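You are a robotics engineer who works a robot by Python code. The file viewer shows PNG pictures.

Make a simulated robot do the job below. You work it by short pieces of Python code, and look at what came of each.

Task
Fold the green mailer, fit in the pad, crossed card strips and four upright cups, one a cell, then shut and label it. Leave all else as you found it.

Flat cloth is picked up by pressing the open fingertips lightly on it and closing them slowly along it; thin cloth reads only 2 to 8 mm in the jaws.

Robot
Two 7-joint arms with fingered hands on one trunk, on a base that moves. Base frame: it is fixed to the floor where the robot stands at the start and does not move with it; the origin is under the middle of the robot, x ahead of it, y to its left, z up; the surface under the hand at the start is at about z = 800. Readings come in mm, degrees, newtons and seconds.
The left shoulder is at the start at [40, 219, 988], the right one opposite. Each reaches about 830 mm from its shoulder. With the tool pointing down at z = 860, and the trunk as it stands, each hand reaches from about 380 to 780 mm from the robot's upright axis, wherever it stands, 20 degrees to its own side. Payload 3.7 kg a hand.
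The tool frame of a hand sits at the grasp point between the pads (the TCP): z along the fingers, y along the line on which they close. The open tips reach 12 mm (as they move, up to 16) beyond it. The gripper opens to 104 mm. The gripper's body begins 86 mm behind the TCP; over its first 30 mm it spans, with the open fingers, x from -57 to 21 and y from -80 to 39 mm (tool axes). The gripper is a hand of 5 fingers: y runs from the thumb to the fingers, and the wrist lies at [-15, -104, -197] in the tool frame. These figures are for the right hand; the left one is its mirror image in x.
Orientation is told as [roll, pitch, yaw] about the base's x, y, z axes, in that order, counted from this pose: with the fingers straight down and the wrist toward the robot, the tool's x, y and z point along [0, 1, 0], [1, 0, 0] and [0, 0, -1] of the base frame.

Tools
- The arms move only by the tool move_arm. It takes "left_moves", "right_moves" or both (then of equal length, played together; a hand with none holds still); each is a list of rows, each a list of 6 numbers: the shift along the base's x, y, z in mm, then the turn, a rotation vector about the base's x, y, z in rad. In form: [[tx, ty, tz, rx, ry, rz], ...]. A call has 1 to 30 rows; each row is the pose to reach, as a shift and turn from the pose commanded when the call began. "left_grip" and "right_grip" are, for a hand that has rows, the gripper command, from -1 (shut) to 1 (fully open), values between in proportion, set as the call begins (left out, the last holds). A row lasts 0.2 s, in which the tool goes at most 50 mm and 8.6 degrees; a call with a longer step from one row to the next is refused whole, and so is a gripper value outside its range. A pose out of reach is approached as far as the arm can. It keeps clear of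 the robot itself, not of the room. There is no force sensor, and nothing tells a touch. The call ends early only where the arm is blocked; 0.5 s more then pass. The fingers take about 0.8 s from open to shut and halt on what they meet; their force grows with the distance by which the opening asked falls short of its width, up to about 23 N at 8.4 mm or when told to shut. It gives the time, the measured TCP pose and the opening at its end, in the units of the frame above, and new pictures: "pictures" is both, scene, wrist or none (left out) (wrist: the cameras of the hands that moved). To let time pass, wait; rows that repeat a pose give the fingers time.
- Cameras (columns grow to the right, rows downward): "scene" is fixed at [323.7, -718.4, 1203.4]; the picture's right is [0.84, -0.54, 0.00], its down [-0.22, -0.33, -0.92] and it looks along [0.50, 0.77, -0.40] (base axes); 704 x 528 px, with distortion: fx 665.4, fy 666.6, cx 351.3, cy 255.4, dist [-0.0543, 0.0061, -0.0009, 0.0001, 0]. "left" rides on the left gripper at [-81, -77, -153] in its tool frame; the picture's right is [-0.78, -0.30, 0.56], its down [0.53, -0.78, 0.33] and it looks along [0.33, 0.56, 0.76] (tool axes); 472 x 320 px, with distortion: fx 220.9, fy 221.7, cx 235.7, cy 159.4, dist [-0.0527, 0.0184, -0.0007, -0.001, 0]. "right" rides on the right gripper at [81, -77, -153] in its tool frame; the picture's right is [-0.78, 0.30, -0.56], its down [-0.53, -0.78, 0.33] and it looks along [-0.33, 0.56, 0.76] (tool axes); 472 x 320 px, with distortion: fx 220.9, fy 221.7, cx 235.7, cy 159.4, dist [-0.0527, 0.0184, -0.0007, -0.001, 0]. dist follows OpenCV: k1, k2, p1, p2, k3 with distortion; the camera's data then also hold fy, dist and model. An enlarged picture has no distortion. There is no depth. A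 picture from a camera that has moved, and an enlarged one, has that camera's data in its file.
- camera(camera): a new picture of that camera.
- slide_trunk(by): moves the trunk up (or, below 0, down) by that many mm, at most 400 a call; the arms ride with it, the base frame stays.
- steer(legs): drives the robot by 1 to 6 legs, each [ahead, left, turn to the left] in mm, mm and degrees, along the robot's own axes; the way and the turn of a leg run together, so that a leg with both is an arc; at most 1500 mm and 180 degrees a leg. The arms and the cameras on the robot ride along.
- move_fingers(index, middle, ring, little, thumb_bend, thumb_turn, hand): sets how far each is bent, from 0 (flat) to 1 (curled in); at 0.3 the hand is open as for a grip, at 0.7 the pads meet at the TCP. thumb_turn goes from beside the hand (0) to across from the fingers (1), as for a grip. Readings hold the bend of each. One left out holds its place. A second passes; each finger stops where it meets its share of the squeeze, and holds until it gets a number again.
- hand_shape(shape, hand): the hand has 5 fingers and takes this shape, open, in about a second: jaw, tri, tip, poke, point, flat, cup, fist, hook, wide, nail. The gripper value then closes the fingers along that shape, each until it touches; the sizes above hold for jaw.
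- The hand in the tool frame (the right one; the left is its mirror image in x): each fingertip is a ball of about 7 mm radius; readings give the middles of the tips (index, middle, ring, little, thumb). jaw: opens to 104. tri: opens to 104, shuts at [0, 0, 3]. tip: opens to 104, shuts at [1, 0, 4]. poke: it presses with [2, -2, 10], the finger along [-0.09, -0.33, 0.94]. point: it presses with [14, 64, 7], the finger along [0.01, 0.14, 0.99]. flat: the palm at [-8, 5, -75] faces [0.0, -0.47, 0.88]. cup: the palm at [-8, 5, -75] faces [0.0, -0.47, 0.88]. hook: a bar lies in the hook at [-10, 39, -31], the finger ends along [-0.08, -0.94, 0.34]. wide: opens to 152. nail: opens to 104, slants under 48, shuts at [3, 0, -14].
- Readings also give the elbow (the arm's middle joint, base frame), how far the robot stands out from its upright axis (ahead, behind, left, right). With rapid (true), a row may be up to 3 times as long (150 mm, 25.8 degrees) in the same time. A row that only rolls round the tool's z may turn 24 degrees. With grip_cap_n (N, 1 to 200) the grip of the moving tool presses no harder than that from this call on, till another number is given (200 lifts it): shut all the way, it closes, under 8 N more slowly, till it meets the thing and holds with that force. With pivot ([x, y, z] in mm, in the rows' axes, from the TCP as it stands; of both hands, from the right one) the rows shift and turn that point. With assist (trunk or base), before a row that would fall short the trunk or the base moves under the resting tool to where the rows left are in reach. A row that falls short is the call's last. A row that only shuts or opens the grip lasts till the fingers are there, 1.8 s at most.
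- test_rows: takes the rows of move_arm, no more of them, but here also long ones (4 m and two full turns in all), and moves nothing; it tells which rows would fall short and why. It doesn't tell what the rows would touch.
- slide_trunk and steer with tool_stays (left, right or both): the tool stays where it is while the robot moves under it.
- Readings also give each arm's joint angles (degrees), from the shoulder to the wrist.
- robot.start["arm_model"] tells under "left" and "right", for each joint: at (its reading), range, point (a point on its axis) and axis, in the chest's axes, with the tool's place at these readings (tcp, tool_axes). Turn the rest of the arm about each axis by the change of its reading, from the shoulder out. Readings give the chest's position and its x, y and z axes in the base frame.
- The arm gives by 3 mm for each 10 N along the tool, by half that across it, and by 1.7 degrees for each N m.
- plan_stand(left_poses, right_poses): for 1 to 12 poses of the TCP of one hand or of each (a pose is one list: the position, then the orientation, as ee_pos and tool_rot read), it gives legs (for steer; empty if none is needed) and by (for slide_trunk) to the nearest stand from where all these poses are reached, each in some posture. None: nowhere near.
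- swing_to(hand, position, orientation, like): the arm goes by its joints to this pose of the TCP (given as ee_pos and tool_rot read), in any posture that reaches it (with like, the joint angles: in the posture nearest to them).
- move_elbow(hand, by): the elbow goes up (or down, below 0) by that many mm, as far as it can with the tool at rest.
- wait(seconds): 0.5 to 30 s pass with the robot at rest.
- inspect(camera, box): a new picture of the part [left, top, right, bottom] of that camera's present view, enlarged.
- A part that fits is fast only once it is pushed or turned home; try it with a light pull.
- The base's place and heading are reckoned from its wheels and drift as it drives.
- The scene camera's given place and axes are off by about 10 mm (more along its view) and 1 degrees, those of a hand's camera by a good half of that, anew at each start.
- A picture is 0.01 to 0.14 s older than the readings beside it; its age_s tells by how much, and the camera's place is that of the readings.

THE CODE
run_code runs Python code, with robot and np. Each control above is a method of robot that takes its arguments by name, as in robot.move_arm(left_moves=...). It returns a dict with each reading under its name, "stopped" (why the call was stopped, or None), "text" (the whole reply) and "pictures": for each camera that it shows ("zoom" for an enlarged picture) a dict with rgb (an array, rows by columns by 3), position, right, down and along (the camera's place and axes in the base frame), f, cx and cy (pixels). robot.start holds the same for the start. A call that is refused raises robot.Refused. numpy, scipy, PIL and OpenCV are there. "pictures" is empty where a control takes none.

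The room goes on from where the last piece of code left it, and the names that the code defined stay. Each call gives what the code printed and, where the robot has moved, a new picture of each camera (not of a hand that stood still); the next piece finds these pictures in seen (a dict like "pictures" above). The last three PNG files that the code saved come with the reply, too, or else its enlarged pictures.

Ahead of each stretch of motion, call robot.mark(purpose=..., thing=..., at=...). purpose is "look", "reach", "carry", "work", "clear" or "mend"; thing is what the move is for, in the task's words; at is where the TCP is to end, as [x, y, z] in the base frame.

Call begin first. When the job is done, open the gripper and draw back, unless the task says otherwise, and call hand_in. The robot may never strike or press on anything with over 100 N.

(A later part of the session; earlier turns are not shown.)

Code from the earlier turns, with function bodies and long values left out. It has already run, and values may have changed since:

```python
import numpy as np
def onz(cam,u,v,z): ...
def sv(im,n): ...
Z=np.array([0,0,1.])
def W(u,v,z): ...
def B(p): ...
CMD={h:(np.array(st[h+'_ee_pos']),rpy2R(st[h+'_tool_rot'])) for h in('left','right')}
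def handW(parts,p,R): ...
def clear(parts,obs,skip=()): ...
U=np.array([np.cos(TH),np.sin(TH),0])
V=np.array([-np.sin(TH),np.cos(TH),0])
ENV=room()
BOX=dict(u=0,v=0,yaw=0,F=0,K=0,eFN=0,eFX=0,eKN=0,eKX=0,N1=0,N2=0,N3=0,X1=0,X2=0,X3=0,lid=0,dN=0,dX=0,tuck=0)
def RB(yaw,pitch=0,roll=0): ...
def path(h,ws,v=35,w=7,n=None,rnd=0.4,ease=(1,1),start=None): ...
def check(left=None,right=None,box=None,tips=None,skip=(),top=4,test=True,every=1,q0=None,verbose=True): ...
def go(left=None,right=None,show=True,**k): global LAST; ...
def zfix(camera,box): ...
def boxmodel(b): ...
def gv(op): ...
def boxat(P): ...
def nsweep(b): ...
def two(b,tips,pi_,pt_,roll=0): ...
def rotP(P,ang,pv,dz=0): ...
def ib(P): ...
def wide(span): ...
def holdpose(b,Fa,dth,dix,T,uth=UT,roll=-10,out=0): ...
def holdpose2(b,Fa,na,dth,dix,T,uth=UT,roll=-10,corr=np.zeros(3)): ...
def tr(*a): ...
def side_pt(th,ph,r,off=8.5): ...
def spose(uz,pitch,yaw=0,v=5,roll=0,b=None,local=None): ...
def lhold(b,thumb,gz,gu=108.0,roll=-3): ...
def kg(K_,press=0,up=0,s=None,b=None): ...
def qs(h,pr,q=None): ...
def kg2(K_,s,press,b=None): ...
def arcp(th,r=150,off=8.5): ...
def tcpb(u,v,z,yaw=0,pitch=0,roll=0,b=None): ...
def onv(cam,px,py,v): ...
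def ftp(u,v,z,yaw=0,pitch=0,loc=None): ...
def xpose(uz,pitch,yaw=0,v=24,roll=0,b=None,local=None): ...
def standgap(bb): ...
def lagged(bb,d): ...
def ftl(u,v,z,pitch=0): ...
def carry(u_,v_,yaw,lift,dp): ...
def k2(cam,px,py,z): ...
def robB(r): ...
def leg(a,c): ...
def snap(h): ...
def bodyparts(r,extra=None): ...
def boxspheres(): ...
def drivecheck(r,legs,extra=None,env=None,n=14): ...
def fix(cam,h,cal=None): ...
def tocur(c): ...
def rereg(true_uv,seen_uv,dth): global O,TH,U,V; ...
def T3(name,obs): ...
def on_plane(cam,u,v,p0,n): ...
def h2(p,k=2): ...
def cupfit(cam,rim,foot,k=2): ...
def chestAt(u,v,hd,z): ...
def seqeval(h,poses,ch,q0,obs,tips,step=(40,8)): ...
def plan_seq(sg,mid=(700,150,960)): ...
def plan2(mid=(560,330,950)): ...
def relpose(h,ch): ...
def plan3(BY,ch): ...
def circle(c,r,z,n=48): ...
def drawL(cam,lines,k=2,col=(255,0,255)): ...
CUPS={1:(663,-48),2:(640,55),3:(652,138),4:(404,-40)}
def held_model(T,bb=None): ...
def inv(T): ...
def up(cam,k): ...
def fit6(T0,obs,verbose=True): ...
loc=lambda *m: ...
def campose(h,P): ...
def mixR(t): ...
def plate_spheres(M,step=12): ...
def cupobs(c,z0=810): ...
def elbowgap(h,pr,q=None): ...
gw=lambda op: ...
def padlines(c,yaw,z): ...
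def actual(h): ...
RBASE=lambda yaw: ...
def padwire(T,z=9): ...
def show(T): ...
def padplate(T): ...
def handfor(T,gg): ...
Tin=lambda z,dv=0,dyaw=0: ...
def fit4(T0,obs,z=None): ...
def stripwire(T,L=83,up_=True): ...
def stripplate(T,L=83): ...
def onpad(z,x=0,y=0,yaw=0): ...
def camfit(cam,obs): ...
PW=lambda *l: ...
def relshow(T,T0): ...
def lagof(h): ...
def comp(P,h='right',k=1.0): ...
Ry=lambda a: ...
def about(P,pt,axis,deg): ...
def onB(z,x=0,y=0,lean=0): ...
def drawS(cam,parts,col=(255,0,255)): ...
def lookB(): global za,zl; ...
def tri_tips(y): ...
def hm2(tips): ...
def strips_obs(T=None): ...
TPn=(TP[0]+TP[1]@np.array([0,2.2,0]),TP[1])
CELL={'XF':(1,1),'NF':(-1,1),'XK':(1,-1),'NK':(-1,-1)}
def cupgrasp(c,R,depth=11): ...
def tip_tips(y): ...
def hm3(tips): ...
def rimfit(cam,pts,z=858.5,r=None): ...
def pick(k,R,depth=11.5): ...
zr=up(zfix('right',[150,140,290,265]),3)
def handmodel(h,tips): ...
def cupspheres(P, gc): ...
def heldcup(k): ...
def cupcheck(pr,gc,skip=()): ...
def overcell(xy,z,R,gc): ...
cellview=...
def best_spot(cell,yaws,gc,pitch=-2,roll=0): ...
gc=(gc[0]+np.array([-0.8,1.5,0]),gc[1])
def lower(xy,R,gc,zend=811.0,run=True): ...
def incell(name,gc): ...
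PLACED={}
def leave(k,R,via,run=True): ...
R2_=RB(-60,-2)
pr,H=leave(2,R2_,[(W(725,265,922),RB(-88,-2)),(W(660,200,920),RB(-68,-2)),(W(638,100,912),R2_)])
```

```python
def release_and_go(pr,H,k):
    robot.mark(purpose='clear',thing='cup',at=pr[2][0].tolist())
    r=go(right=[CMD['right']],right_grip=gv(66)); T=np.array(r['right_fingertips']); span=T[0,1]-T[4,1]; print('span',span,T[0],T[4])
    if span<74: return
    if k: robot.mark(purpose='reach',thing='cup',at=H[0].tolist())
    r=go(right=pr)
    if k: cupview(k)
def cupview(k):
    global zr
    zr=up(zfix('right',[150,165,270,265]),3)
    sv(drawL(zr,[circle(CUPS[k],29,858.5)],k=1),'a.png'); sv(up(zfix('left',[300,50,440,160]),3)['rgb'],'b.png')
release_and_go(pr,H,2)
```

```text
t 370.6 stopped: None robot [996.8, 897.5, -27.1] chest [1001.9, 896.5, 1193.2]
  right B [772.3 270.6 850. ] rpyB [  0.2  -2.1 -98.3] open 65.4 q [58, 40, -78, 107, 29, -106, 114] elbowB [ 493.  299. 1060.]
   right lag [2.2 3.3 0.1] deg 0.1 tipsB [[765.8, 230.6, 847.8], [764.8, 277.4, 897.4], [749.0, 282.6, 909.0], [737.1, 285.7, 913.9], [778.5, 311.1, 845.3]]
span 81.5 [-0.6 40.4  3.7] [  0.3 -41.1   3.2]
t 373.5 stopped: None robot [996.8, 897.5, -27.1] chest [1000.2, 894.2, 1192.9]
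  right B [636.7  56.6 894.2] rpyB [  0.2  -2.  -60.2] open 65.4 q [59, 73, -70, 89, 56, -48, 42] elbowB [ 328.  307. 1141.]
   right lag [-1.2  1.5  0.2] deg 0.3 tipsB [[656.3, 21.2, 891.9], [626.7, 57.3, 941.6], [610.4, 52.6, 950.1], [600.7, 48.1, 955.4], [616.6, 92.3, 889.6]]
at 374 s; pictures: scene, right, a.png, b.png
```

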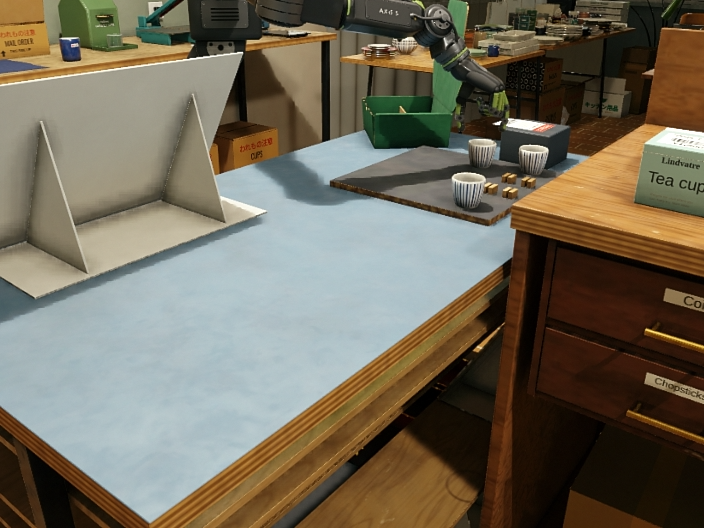

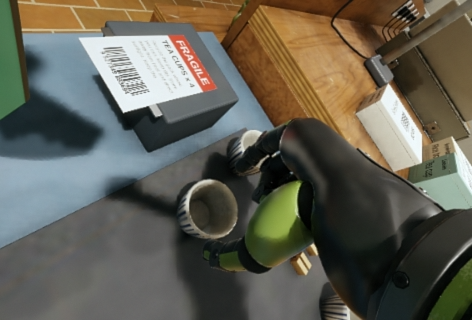

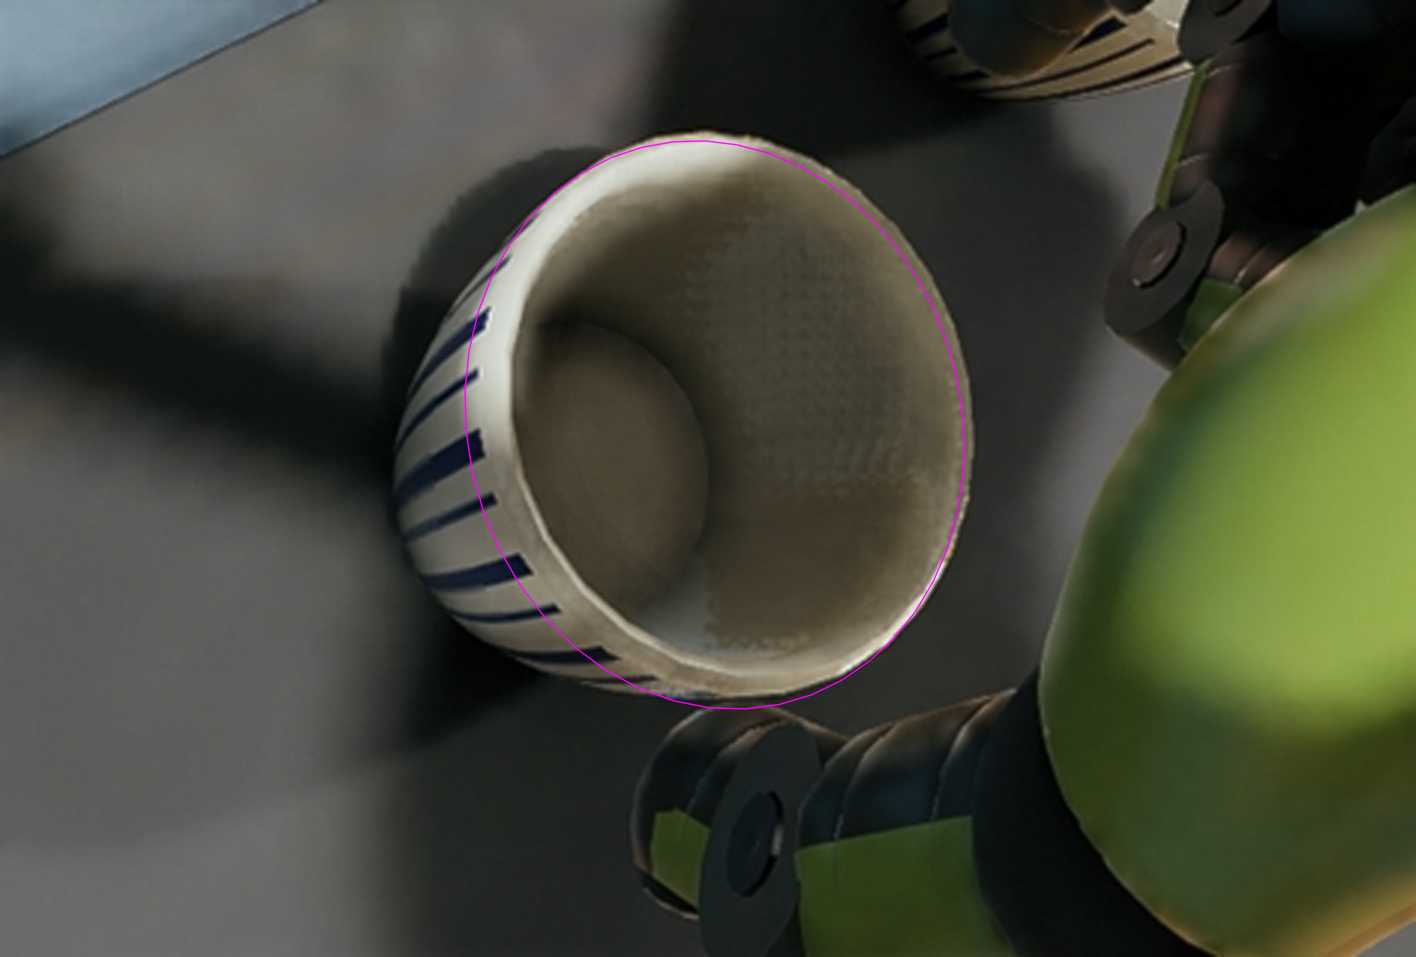

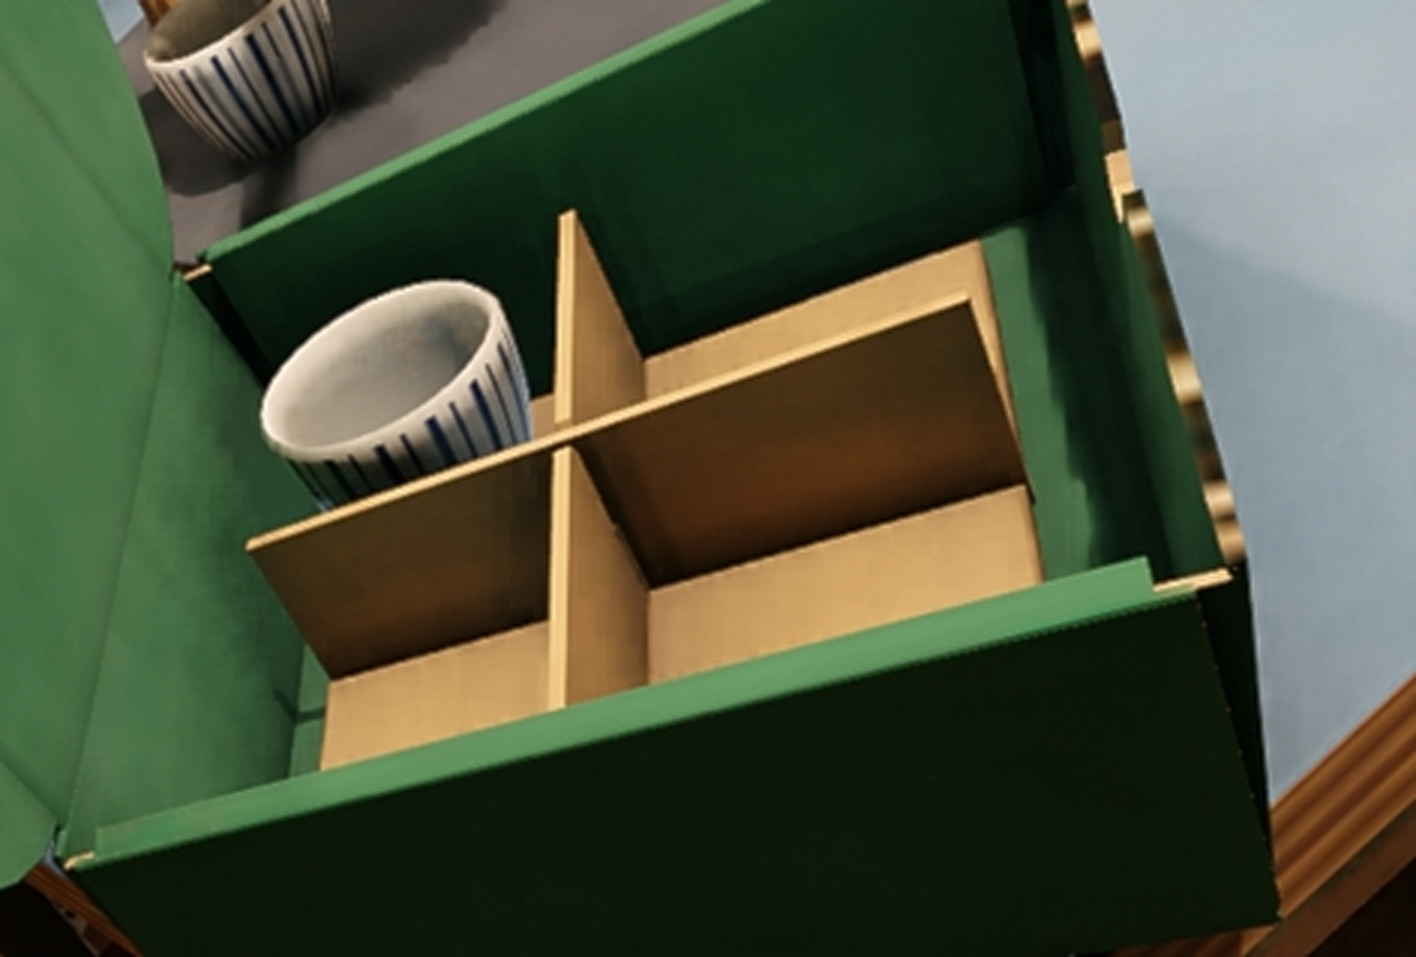

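```python
print(rimfit(zr,[(700,132),(765,141),(835,175),(915,258),(965,370),(972,450),(945,570),(890,643),(790,694),(545,203),(620,150),(487,445)]))
ZLAB=up(zfix('right',[65,10,250,160]),3); sv(ZLAB['rgb'],'a.png')
```

```text
(array([638.02,  53.36,  28.96]), array([ 0.18,  0.11, -0.09, -0.38, -0.05, -0.09,  0.2 ,  0.14,  0.09,
        0.21,  0.12, -0.45]))
at 374 s; pictures: a.png
```

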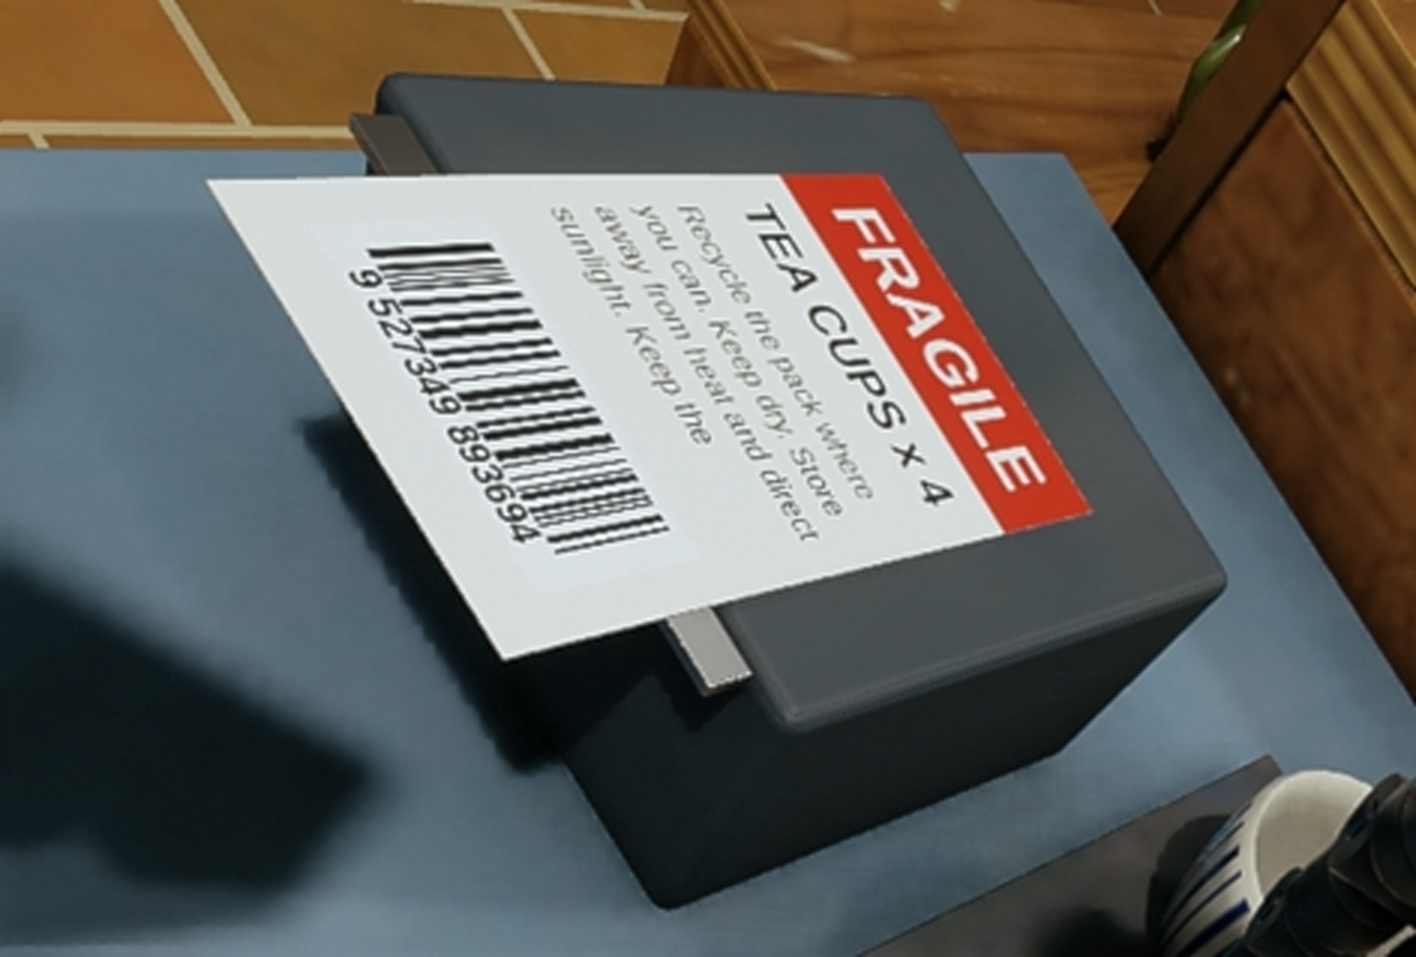

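```python
LABC=[B(onz(ZLAB,*p,874)) for p in [(206,180),(882,174),(1092,514),(505,662)]]; print(np.round(LABC,1))
CUPS[2]=(638.0,53.4); ENV.pop('cup2',None)
r=pick(2,R2_)
gc=heldcup(2); gc=(gc[0]+np.array([-0.8,1.5,0]),gc[1]); print(gc)
b_=best_spot('XK',(-104,-101,-98,-95,-92),gc)
c=CMD['right']; RC=RB(b_[1],-2)
HV=overcell((b_[2],b_[3]+3),884,RC,gc)
ws=[(c[0]+55*Z,c[1]),(W(655,170,938),RB(-66,-2)),(W(725,270,940),RB(-82,-2)),(HV[0]+10*Z-30*TPn[1][:,0]+8*TPn[1][:,1],RB(-94,-2)),HV]
pr=path('right',ws,v=34,w=6)
wl,q=check(right=pr,box=BOX,top=5); cupcheck(pr,gc); print(elbowgap('right',pr))
sv(up(zfix('right',[150,140,290,265]),3)['rgb'],'a.png')
```

```text
[[825.1  87.1 874. ]
 [825.1 -27.5 874. ]
 [748.5 -26.2 874. ]
 [748.6  87.5 874. ]]
t 375.7 stopped: None robot [996.8, 897.5, -27.1] chest [1000.2, 894.2, 1192.8]
  right B [639.   53.5 853.5] rpyB [ -0.2  -2.2 -59.7] open 74.2 q [58, 71, -75, 85, 53, -42, 45] elbowB [ 338.  304. 1129.]
   right lag [-0.2  1.6  2.2] deg 0.2 tipsB [[661.7, 14.4, 850.8], [629.1, 54.4, 900.9], [612.9, 49.6, 909.6], [603.2, 45.1, 915.0], [616.0, 93.1, 849.2]]
off [1.  0.3 2. ] 5
t 377.0 stopped: None robot [996.8, 897.5, -27.1] chest [1000.2, 894.1, 1192.7]
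  right B [639.1  53.5 853.2] rpyB [ -0.3  -2.2 -59.7] open 50.0 q [58, 71, -75, 85, 53, -42, 45] elbowB [ 338.  304. 1129.]
   right lag [-0.1  1.5  1.9] deg 0.2 tipsB [[654.6, 25.9, 850.8], [628.4, 54.0, 902.8], [613.2, 48.6, 911.1], [602.7, 45.0, 916.8], [621.7, 82.9, 849.3]]
[[-0.5, 31.5, 3.6], [-9.2, -3.9, -49.7], [-25.1, -6.6, -58.1], [-36.0, -8.6, -63.8], [-0.1, -34.3, 2.6]] [0.51, 0.95, 0.97, 0.98, 0.5, 1.0]
(array([-0.89045341, -1.43743767, 43.12008522]), array([-0.0052321 ,  0.03838781, -0.99924922]))
(5.4, -101, 48, -41, [(5.4, 'thumb', 'X3'), (6.0, 'index', 'sB'), (6.8, 'thumb', 'X2'), (6.8, 'thumb', 'sA')])
(5.2, -101, 48, -43, [(5.2, 'index', 'lid'), (5.3, 'thumb', 'X3'), (6.1, 'index', 'sB'), (6.6, 'index', 'K')])
(5.0, -101, 48, -39, [(5.0, 'thumb', 'sA'), (5.4, 'thumb', 'X3'), (6.0, 'index', 'sB'), (6.8, 'thumb', 'X2')])
(4.9, -98, 48, -41, [(4.9, 'thumb', 'sA'), (5.5, 'index', 'lid'), (6.8, 'index', 'K'), (6.8, 'thumb', 'X3')])
14 rows; closest: [(16.5, 'r:index', 'dN', 6), (18.6, 'r:index', 'lid', 13), (22.1, 'r:palm', 'lid', 13), (22.6, 'r:palm', 'dN', 5), (29.0, 'r:index_tip', 'lid', 13)]
  arm: [(34.0, 'r:cam', 'dN', 0), (54.6, 'r:cam', 'dX', 12), (58.1, 'l:index', 'r:cam', 13)]
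   right q [81, 24, -93, 103, 52, -113, 131] elbow [ 597.  298. 1147.]
   ['every row is in reach']
cup: [(15.3, 'tray', 0), (15.5, 'N2', 8), (17.0, 'N3', 8), (17.7, 'N1', 7), (26.4, 'lid', 13), (26.4, 'table', 0)]
[(113, 1135), (111, 1145), (107, 1152), (104, 1156), (104, 1156), (109, 1151), (123, 1140), (149, 1127), (184, 1113), (226, 1101), (271, 1113), (312, 1137), (333, 1144), (341, 1147)]
at 377 s; pictures: scene, right, a.png
```

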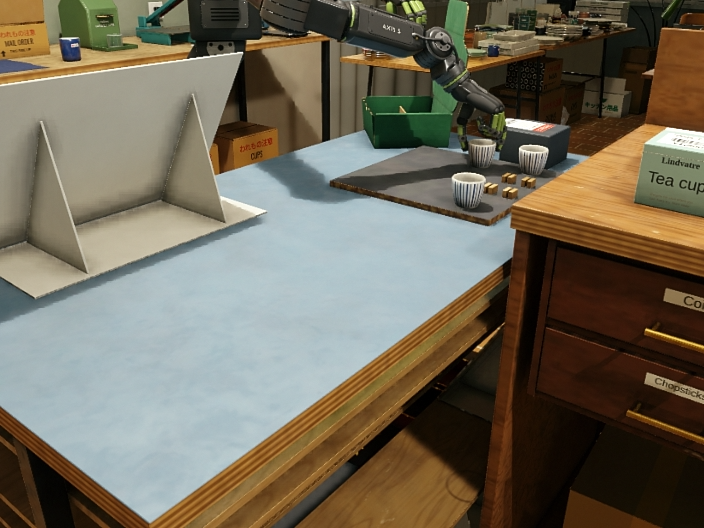

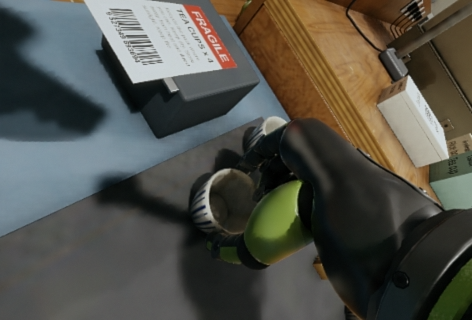

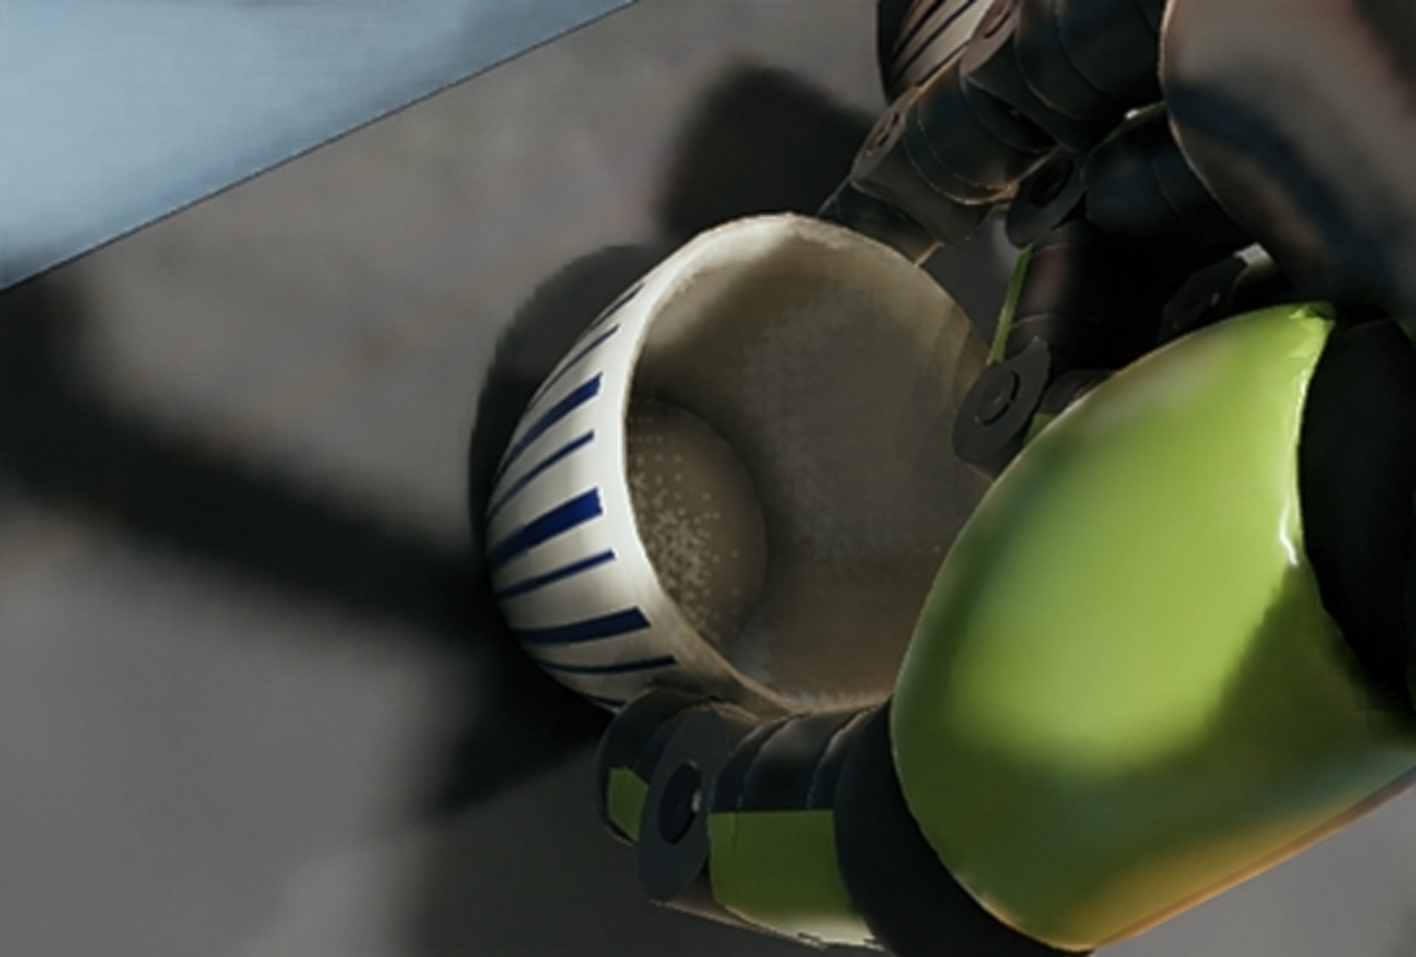

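```python
RC=RB(-99,-2); xy=(48,-41)
HV=overcell(xy,852,RC,gc); HV=(HV[0]-1.5*U-1.5*V,HV[1])
ws=[(c[0]+55*Z,c[1]),(W(655,170,938),RB(-66,-2)),(W(725,270,940),RB(-82,-2)),(HV[0]+42*Z-30*TPn[1][:,0]+8*TPn[1][:,1],RB(-94,-2)),(HV[0]+32*Z,RC),HV]
pr=path('right',ws,v=32,w=6)
wl,q=check(right=pr,box=BOX,top=5); cupcheck(pr,gc)
if wl[0][0]>8:
    robot.mark(purpose='carry',thing='cup',at=overcell(xy,811.3,RC,gc)[0].tolist())
    r=go(right=pr); print(r['right_fingertips']); cellview()
```

```text
16 rows; closest: [(12.0, 'r:index', 'lid', 15), (15.9, 'r:palm', 'lid', 15), (17.8, 'r:index', 'dN', 6), (22.2, 'r:palm', 'dN', 6), (22.6, 'r:index_tip', 'lid', 15)]
  arm: [(33.9, 'r:cam', 'dN', 0), (51.6, 'r:cam', 'dX', 13), (54.0, 'l:index', 'r:cam', 15)]
   right q [76, 25, -93, 102, 46, -111, 129] elbow [ 591.  301. 1122.]
   ['every row is in reach']
cup: [(13.7, 'tray', 0), (15.6, 'N2', 8), (17.1, 'N3', 8), (17.7, 'N1', 8), (19.2, 'sA', 15), (20.7, 'lid', 15)]
t 381.4 stopped: None robot [996.8, 897.5, -27.1] chest [1002.2, 897.0, 1193.9]
  right B [842.  337.3 897.1] rpyB [ -0.1  -1.8 -99.1] open 48.4 q [79, 25, -96, 103, 49, -109, 131] elbowB [ 594.  300. 1138.]
   right lag [1.2 2.9 2. ] deg 0.3 tipsB [[836.5, 306.2, 894.5], [834.2, 342.3, 956.4], [818.5, 347.6, 962.8], [806.2, 350.6, 967.8], [846.4, 369.4, 893.2]]
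[[-0.5, 31.5, 3.6], [-8.6, -1.8, -59.4], [-25.0, -4.4, -65.8], [-37.6, -5.2, -70.8], [-0.7, -32.5, 2.9]]
cup foot in pad axes [ 48.8 -39.6  52.6]
at 381 s; pictures: scene, right, a.png, b.png, c.png
```

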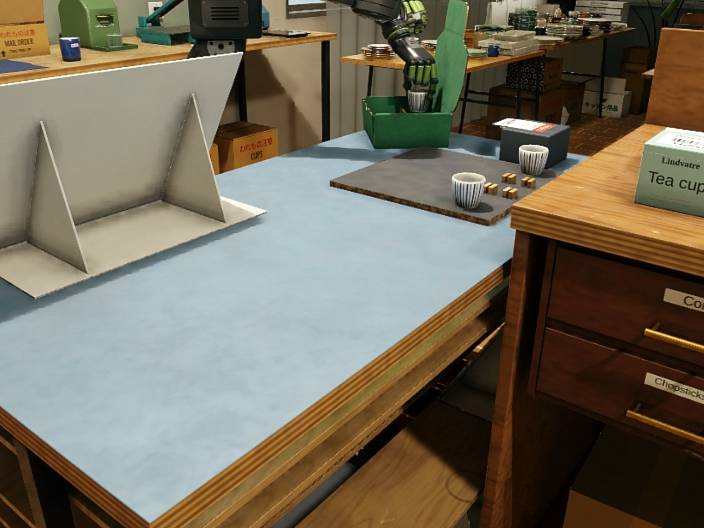

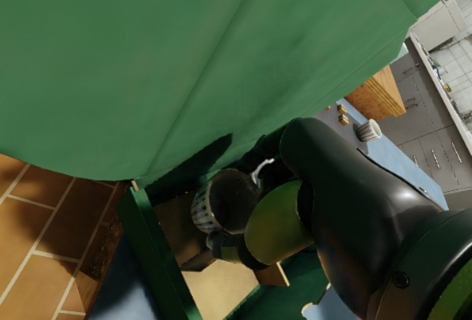

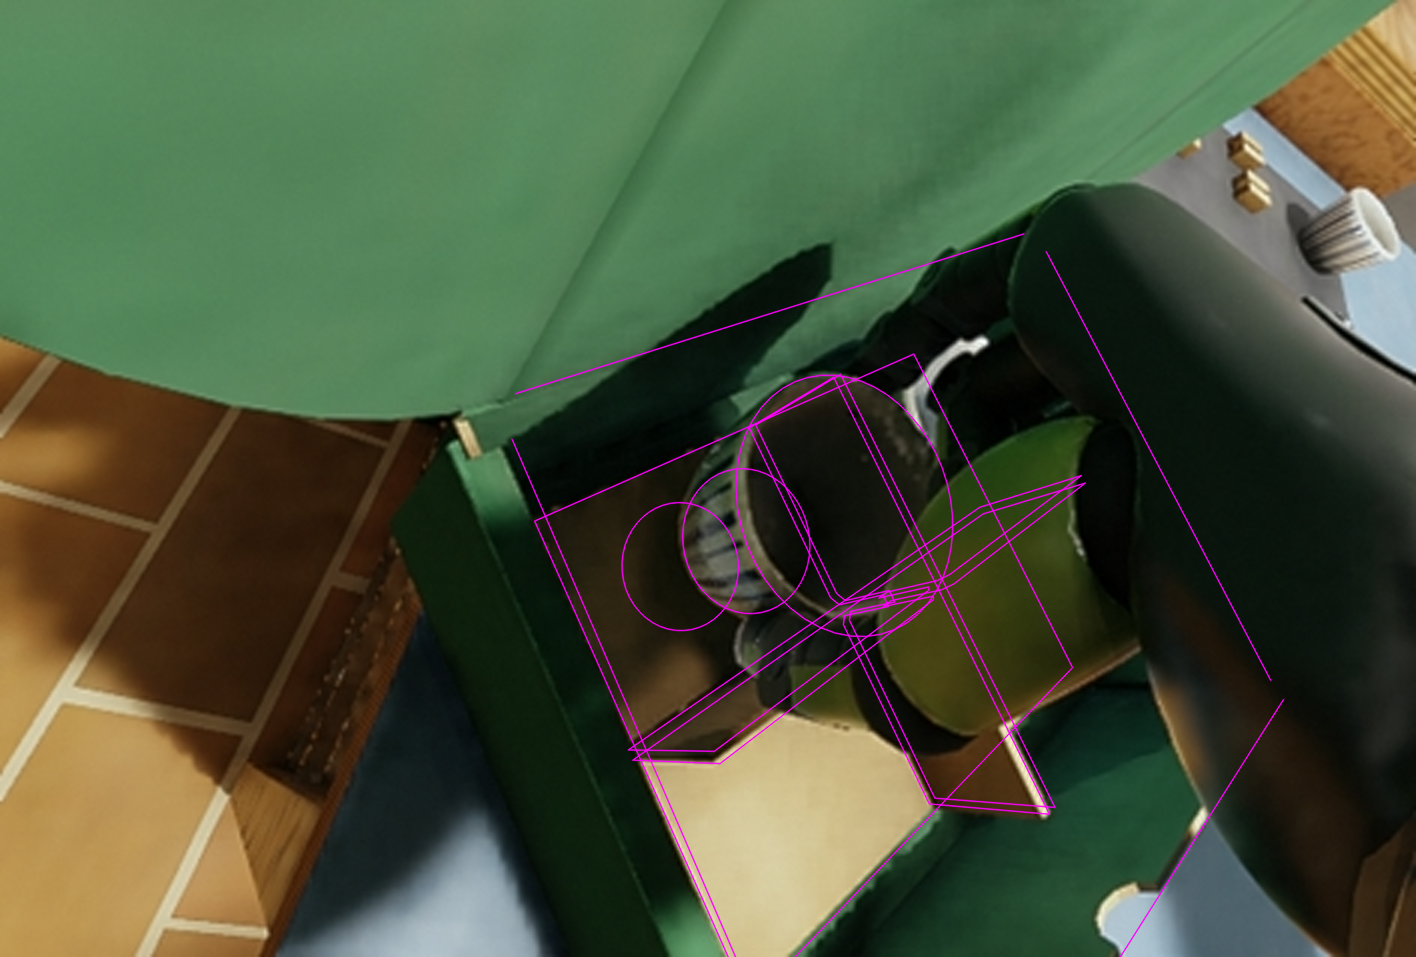

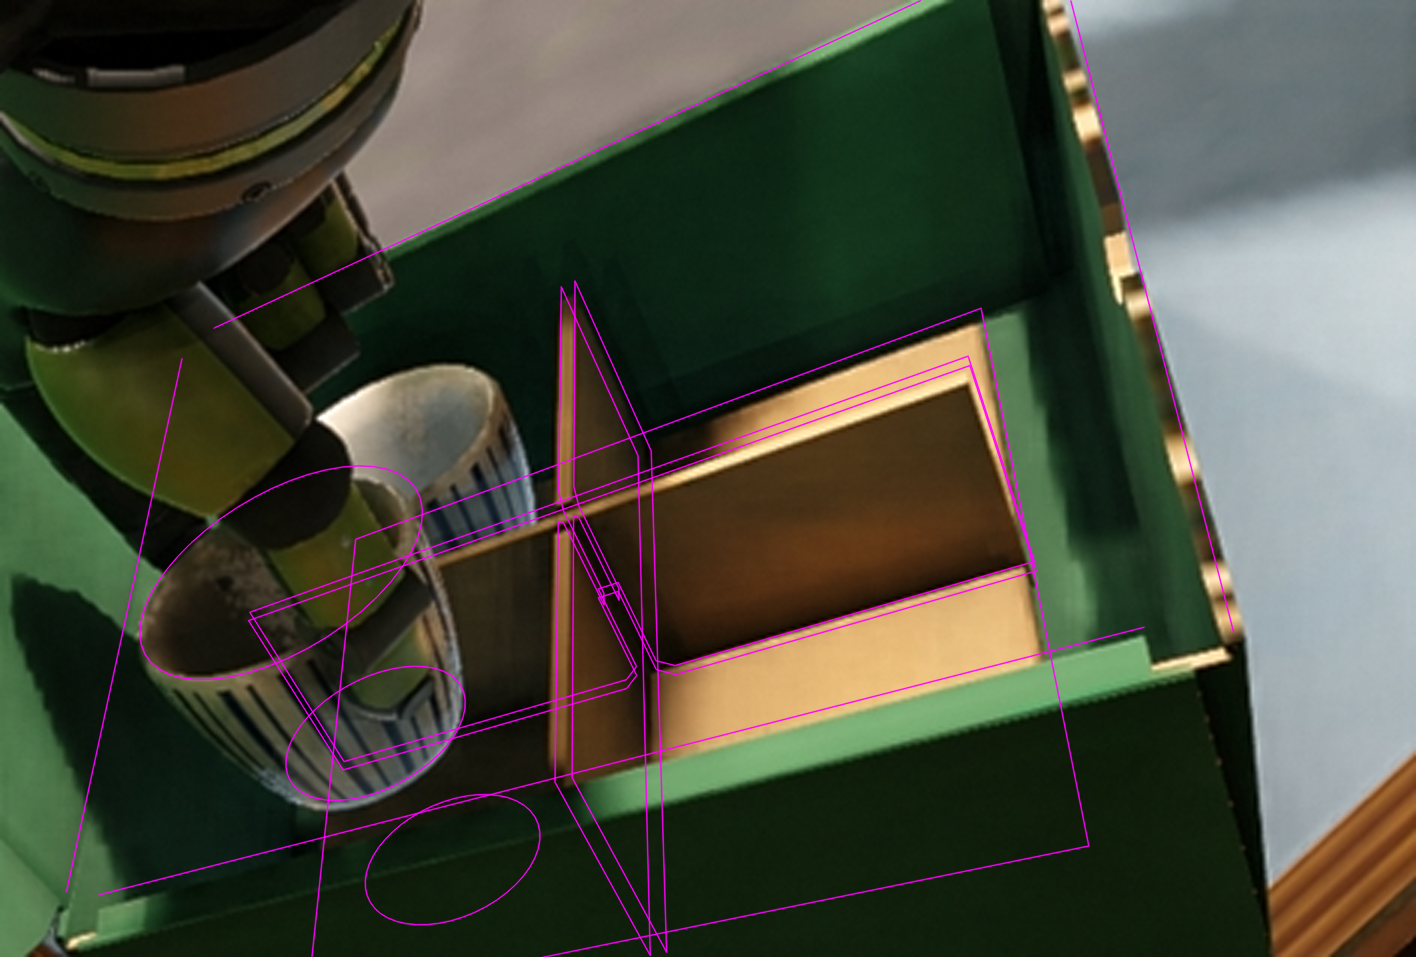

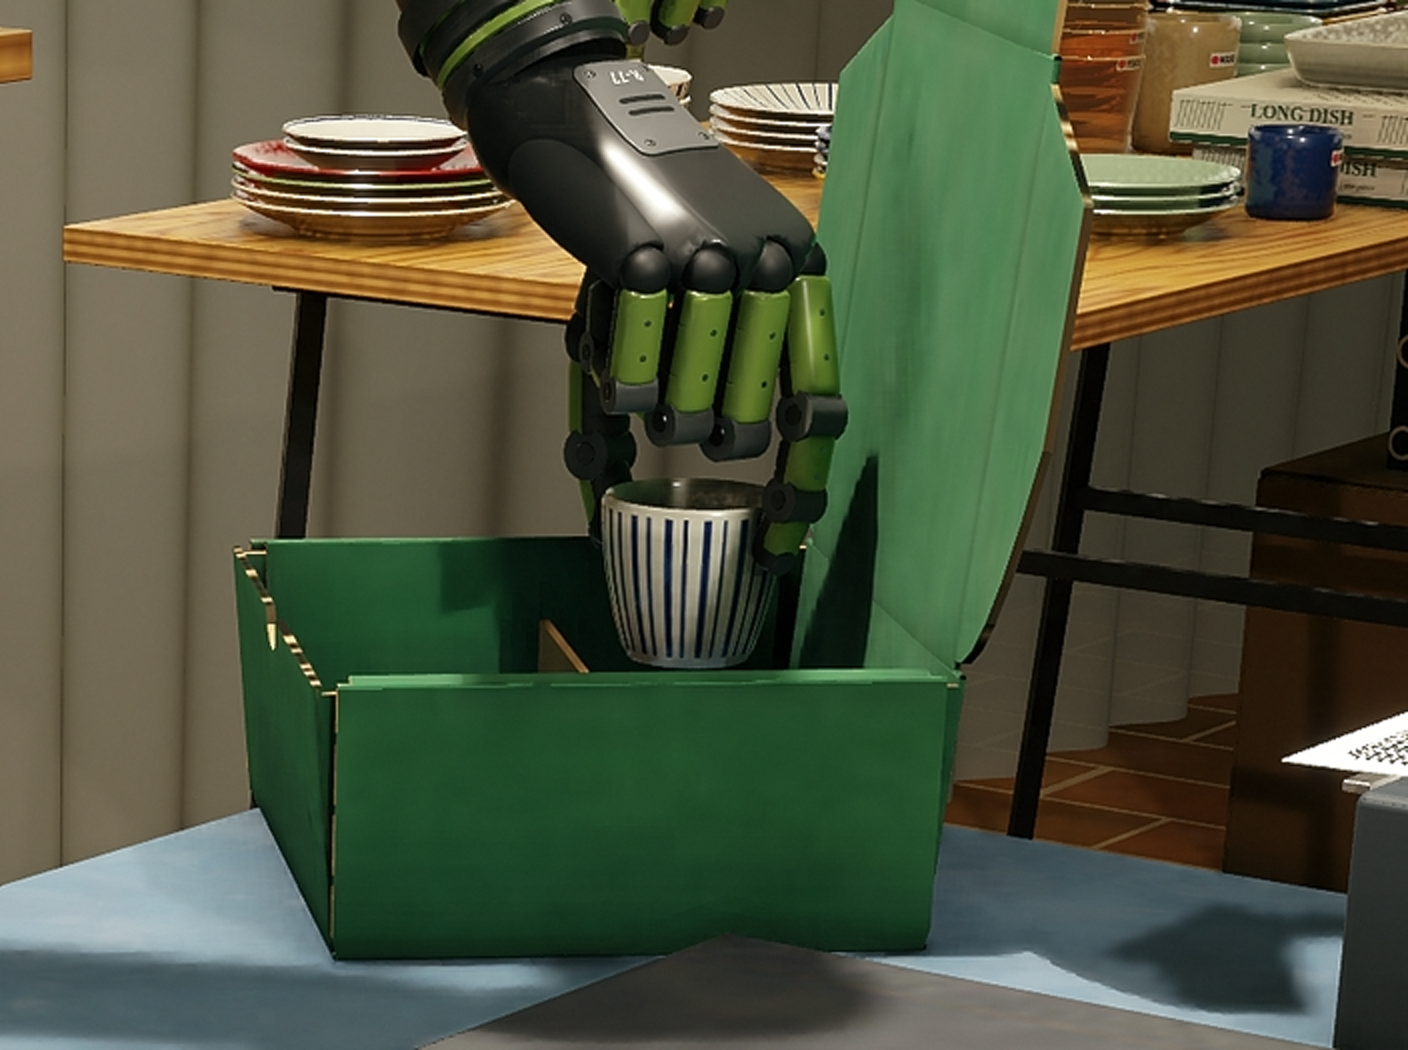

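```python
def lower(xy,R,gc,zend=811.0):
    G=overcell(xy,zend,R,gc); Gc=comp(G); dl=lagof('right')[0]; Gc=(G[0]-np.array([dl[0],dl[1],0])*0.8-1.7*Z,Gc[1])
    pr=path('right',[(Gc[0]+25*Z,Gc[1]),Gc],v=16,w=3)
    robot.mark(purpose='carry',thing='cup',at=G[0].tolist()); r=go(right=pr); print(r['right_fingertips']); cellview()
    return Gc
Gc=lower((49.3,-40.3),RC,gc)
incell('XK',gc)
R1_=RB(-68,-2)
pr,H=leave(1,R1_,[(W(790,315,922),RB(-90,-2)),(W(705,255,922),RB(-78,-2)),(W(648,160,918),RB(-68,-2)),(W(650,20,908),R1_)]); qs('right',pr[-1:],[58,71,-75,85,53,-42,45])
```

```text
t 382.9 stopped: None robot [996.8, 897.5, -27.1] chest [1001.7, 896.2, 1191.1]
  right B [841.8 336.5 854.2] rpyB [  0.3  -2.1 -98.9] open 48.5 q [78, 23, -102, 100, 48, -103, 134] elbowB [ 600.  307. 1126.]
   right lag [-0.1  1.6  1.8] deg 0.2 tipsB [[836.4, 305.4, 851.8], [833.6, 341.8, 913.4], [817.8, 347.2, 919.7], [805.5, 350.1, 924.6], [846.1, 368.6, 850.1]]
[[-0.5, 31.5, 3.6], [-8.6, -1.8, -59.4], [-25.0, -4.4, -65.8], [-37.6, -5.2, -70.8], [-0.7, -32.5, 2.9]]
cup foot in pad axes [ 48.1 -40.3   9.7]
17 rows; closest: [(3.6, 'r:thumb_tip', 'cupXK', 0), (7.0, 'r:index', 'lid', 0), (7.4, 'r:index_tip', 'cupXK', 0), (8.6, 'r:thumb', 'X3', 0), (8.9, 'r:thumb', 'cupXK', 0), (9.7, 'r:thumb', 'X2', 0), (9.8, 'r:thumb_tip', 'sA', 0), (10.0, 'r:index', 'K', 0)]
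  arm: [(31.5, 'r:cam', 'dN', 12), (51.3, 'l:index', 'r:cam', 0), (56.6, 'l:index_tip', 'r:cam', 0)]
   right q [85, 55, -106, 53, 80, -37, 32] elbow [ 433.  271. 1171.]
   ['every row is in reach']
[(343, 1134), (343, 1152), (322, 1164), (292, 1172), (255, 1177), (216, 1182), (180, 1185), (154, 1186), (138, 1187), (131, 1188), (133, 1188), (140, 1188), (151, 1188), (165, 1186), (185, 1181), (203, 1175), (214, 1170)]
[69, 55, -72, 53, 64, -47, 27] [-348.9 -203.6   95.6] 565.0 0
at 383 s; pictures: scene, right, a.png, b.png, c.png
```

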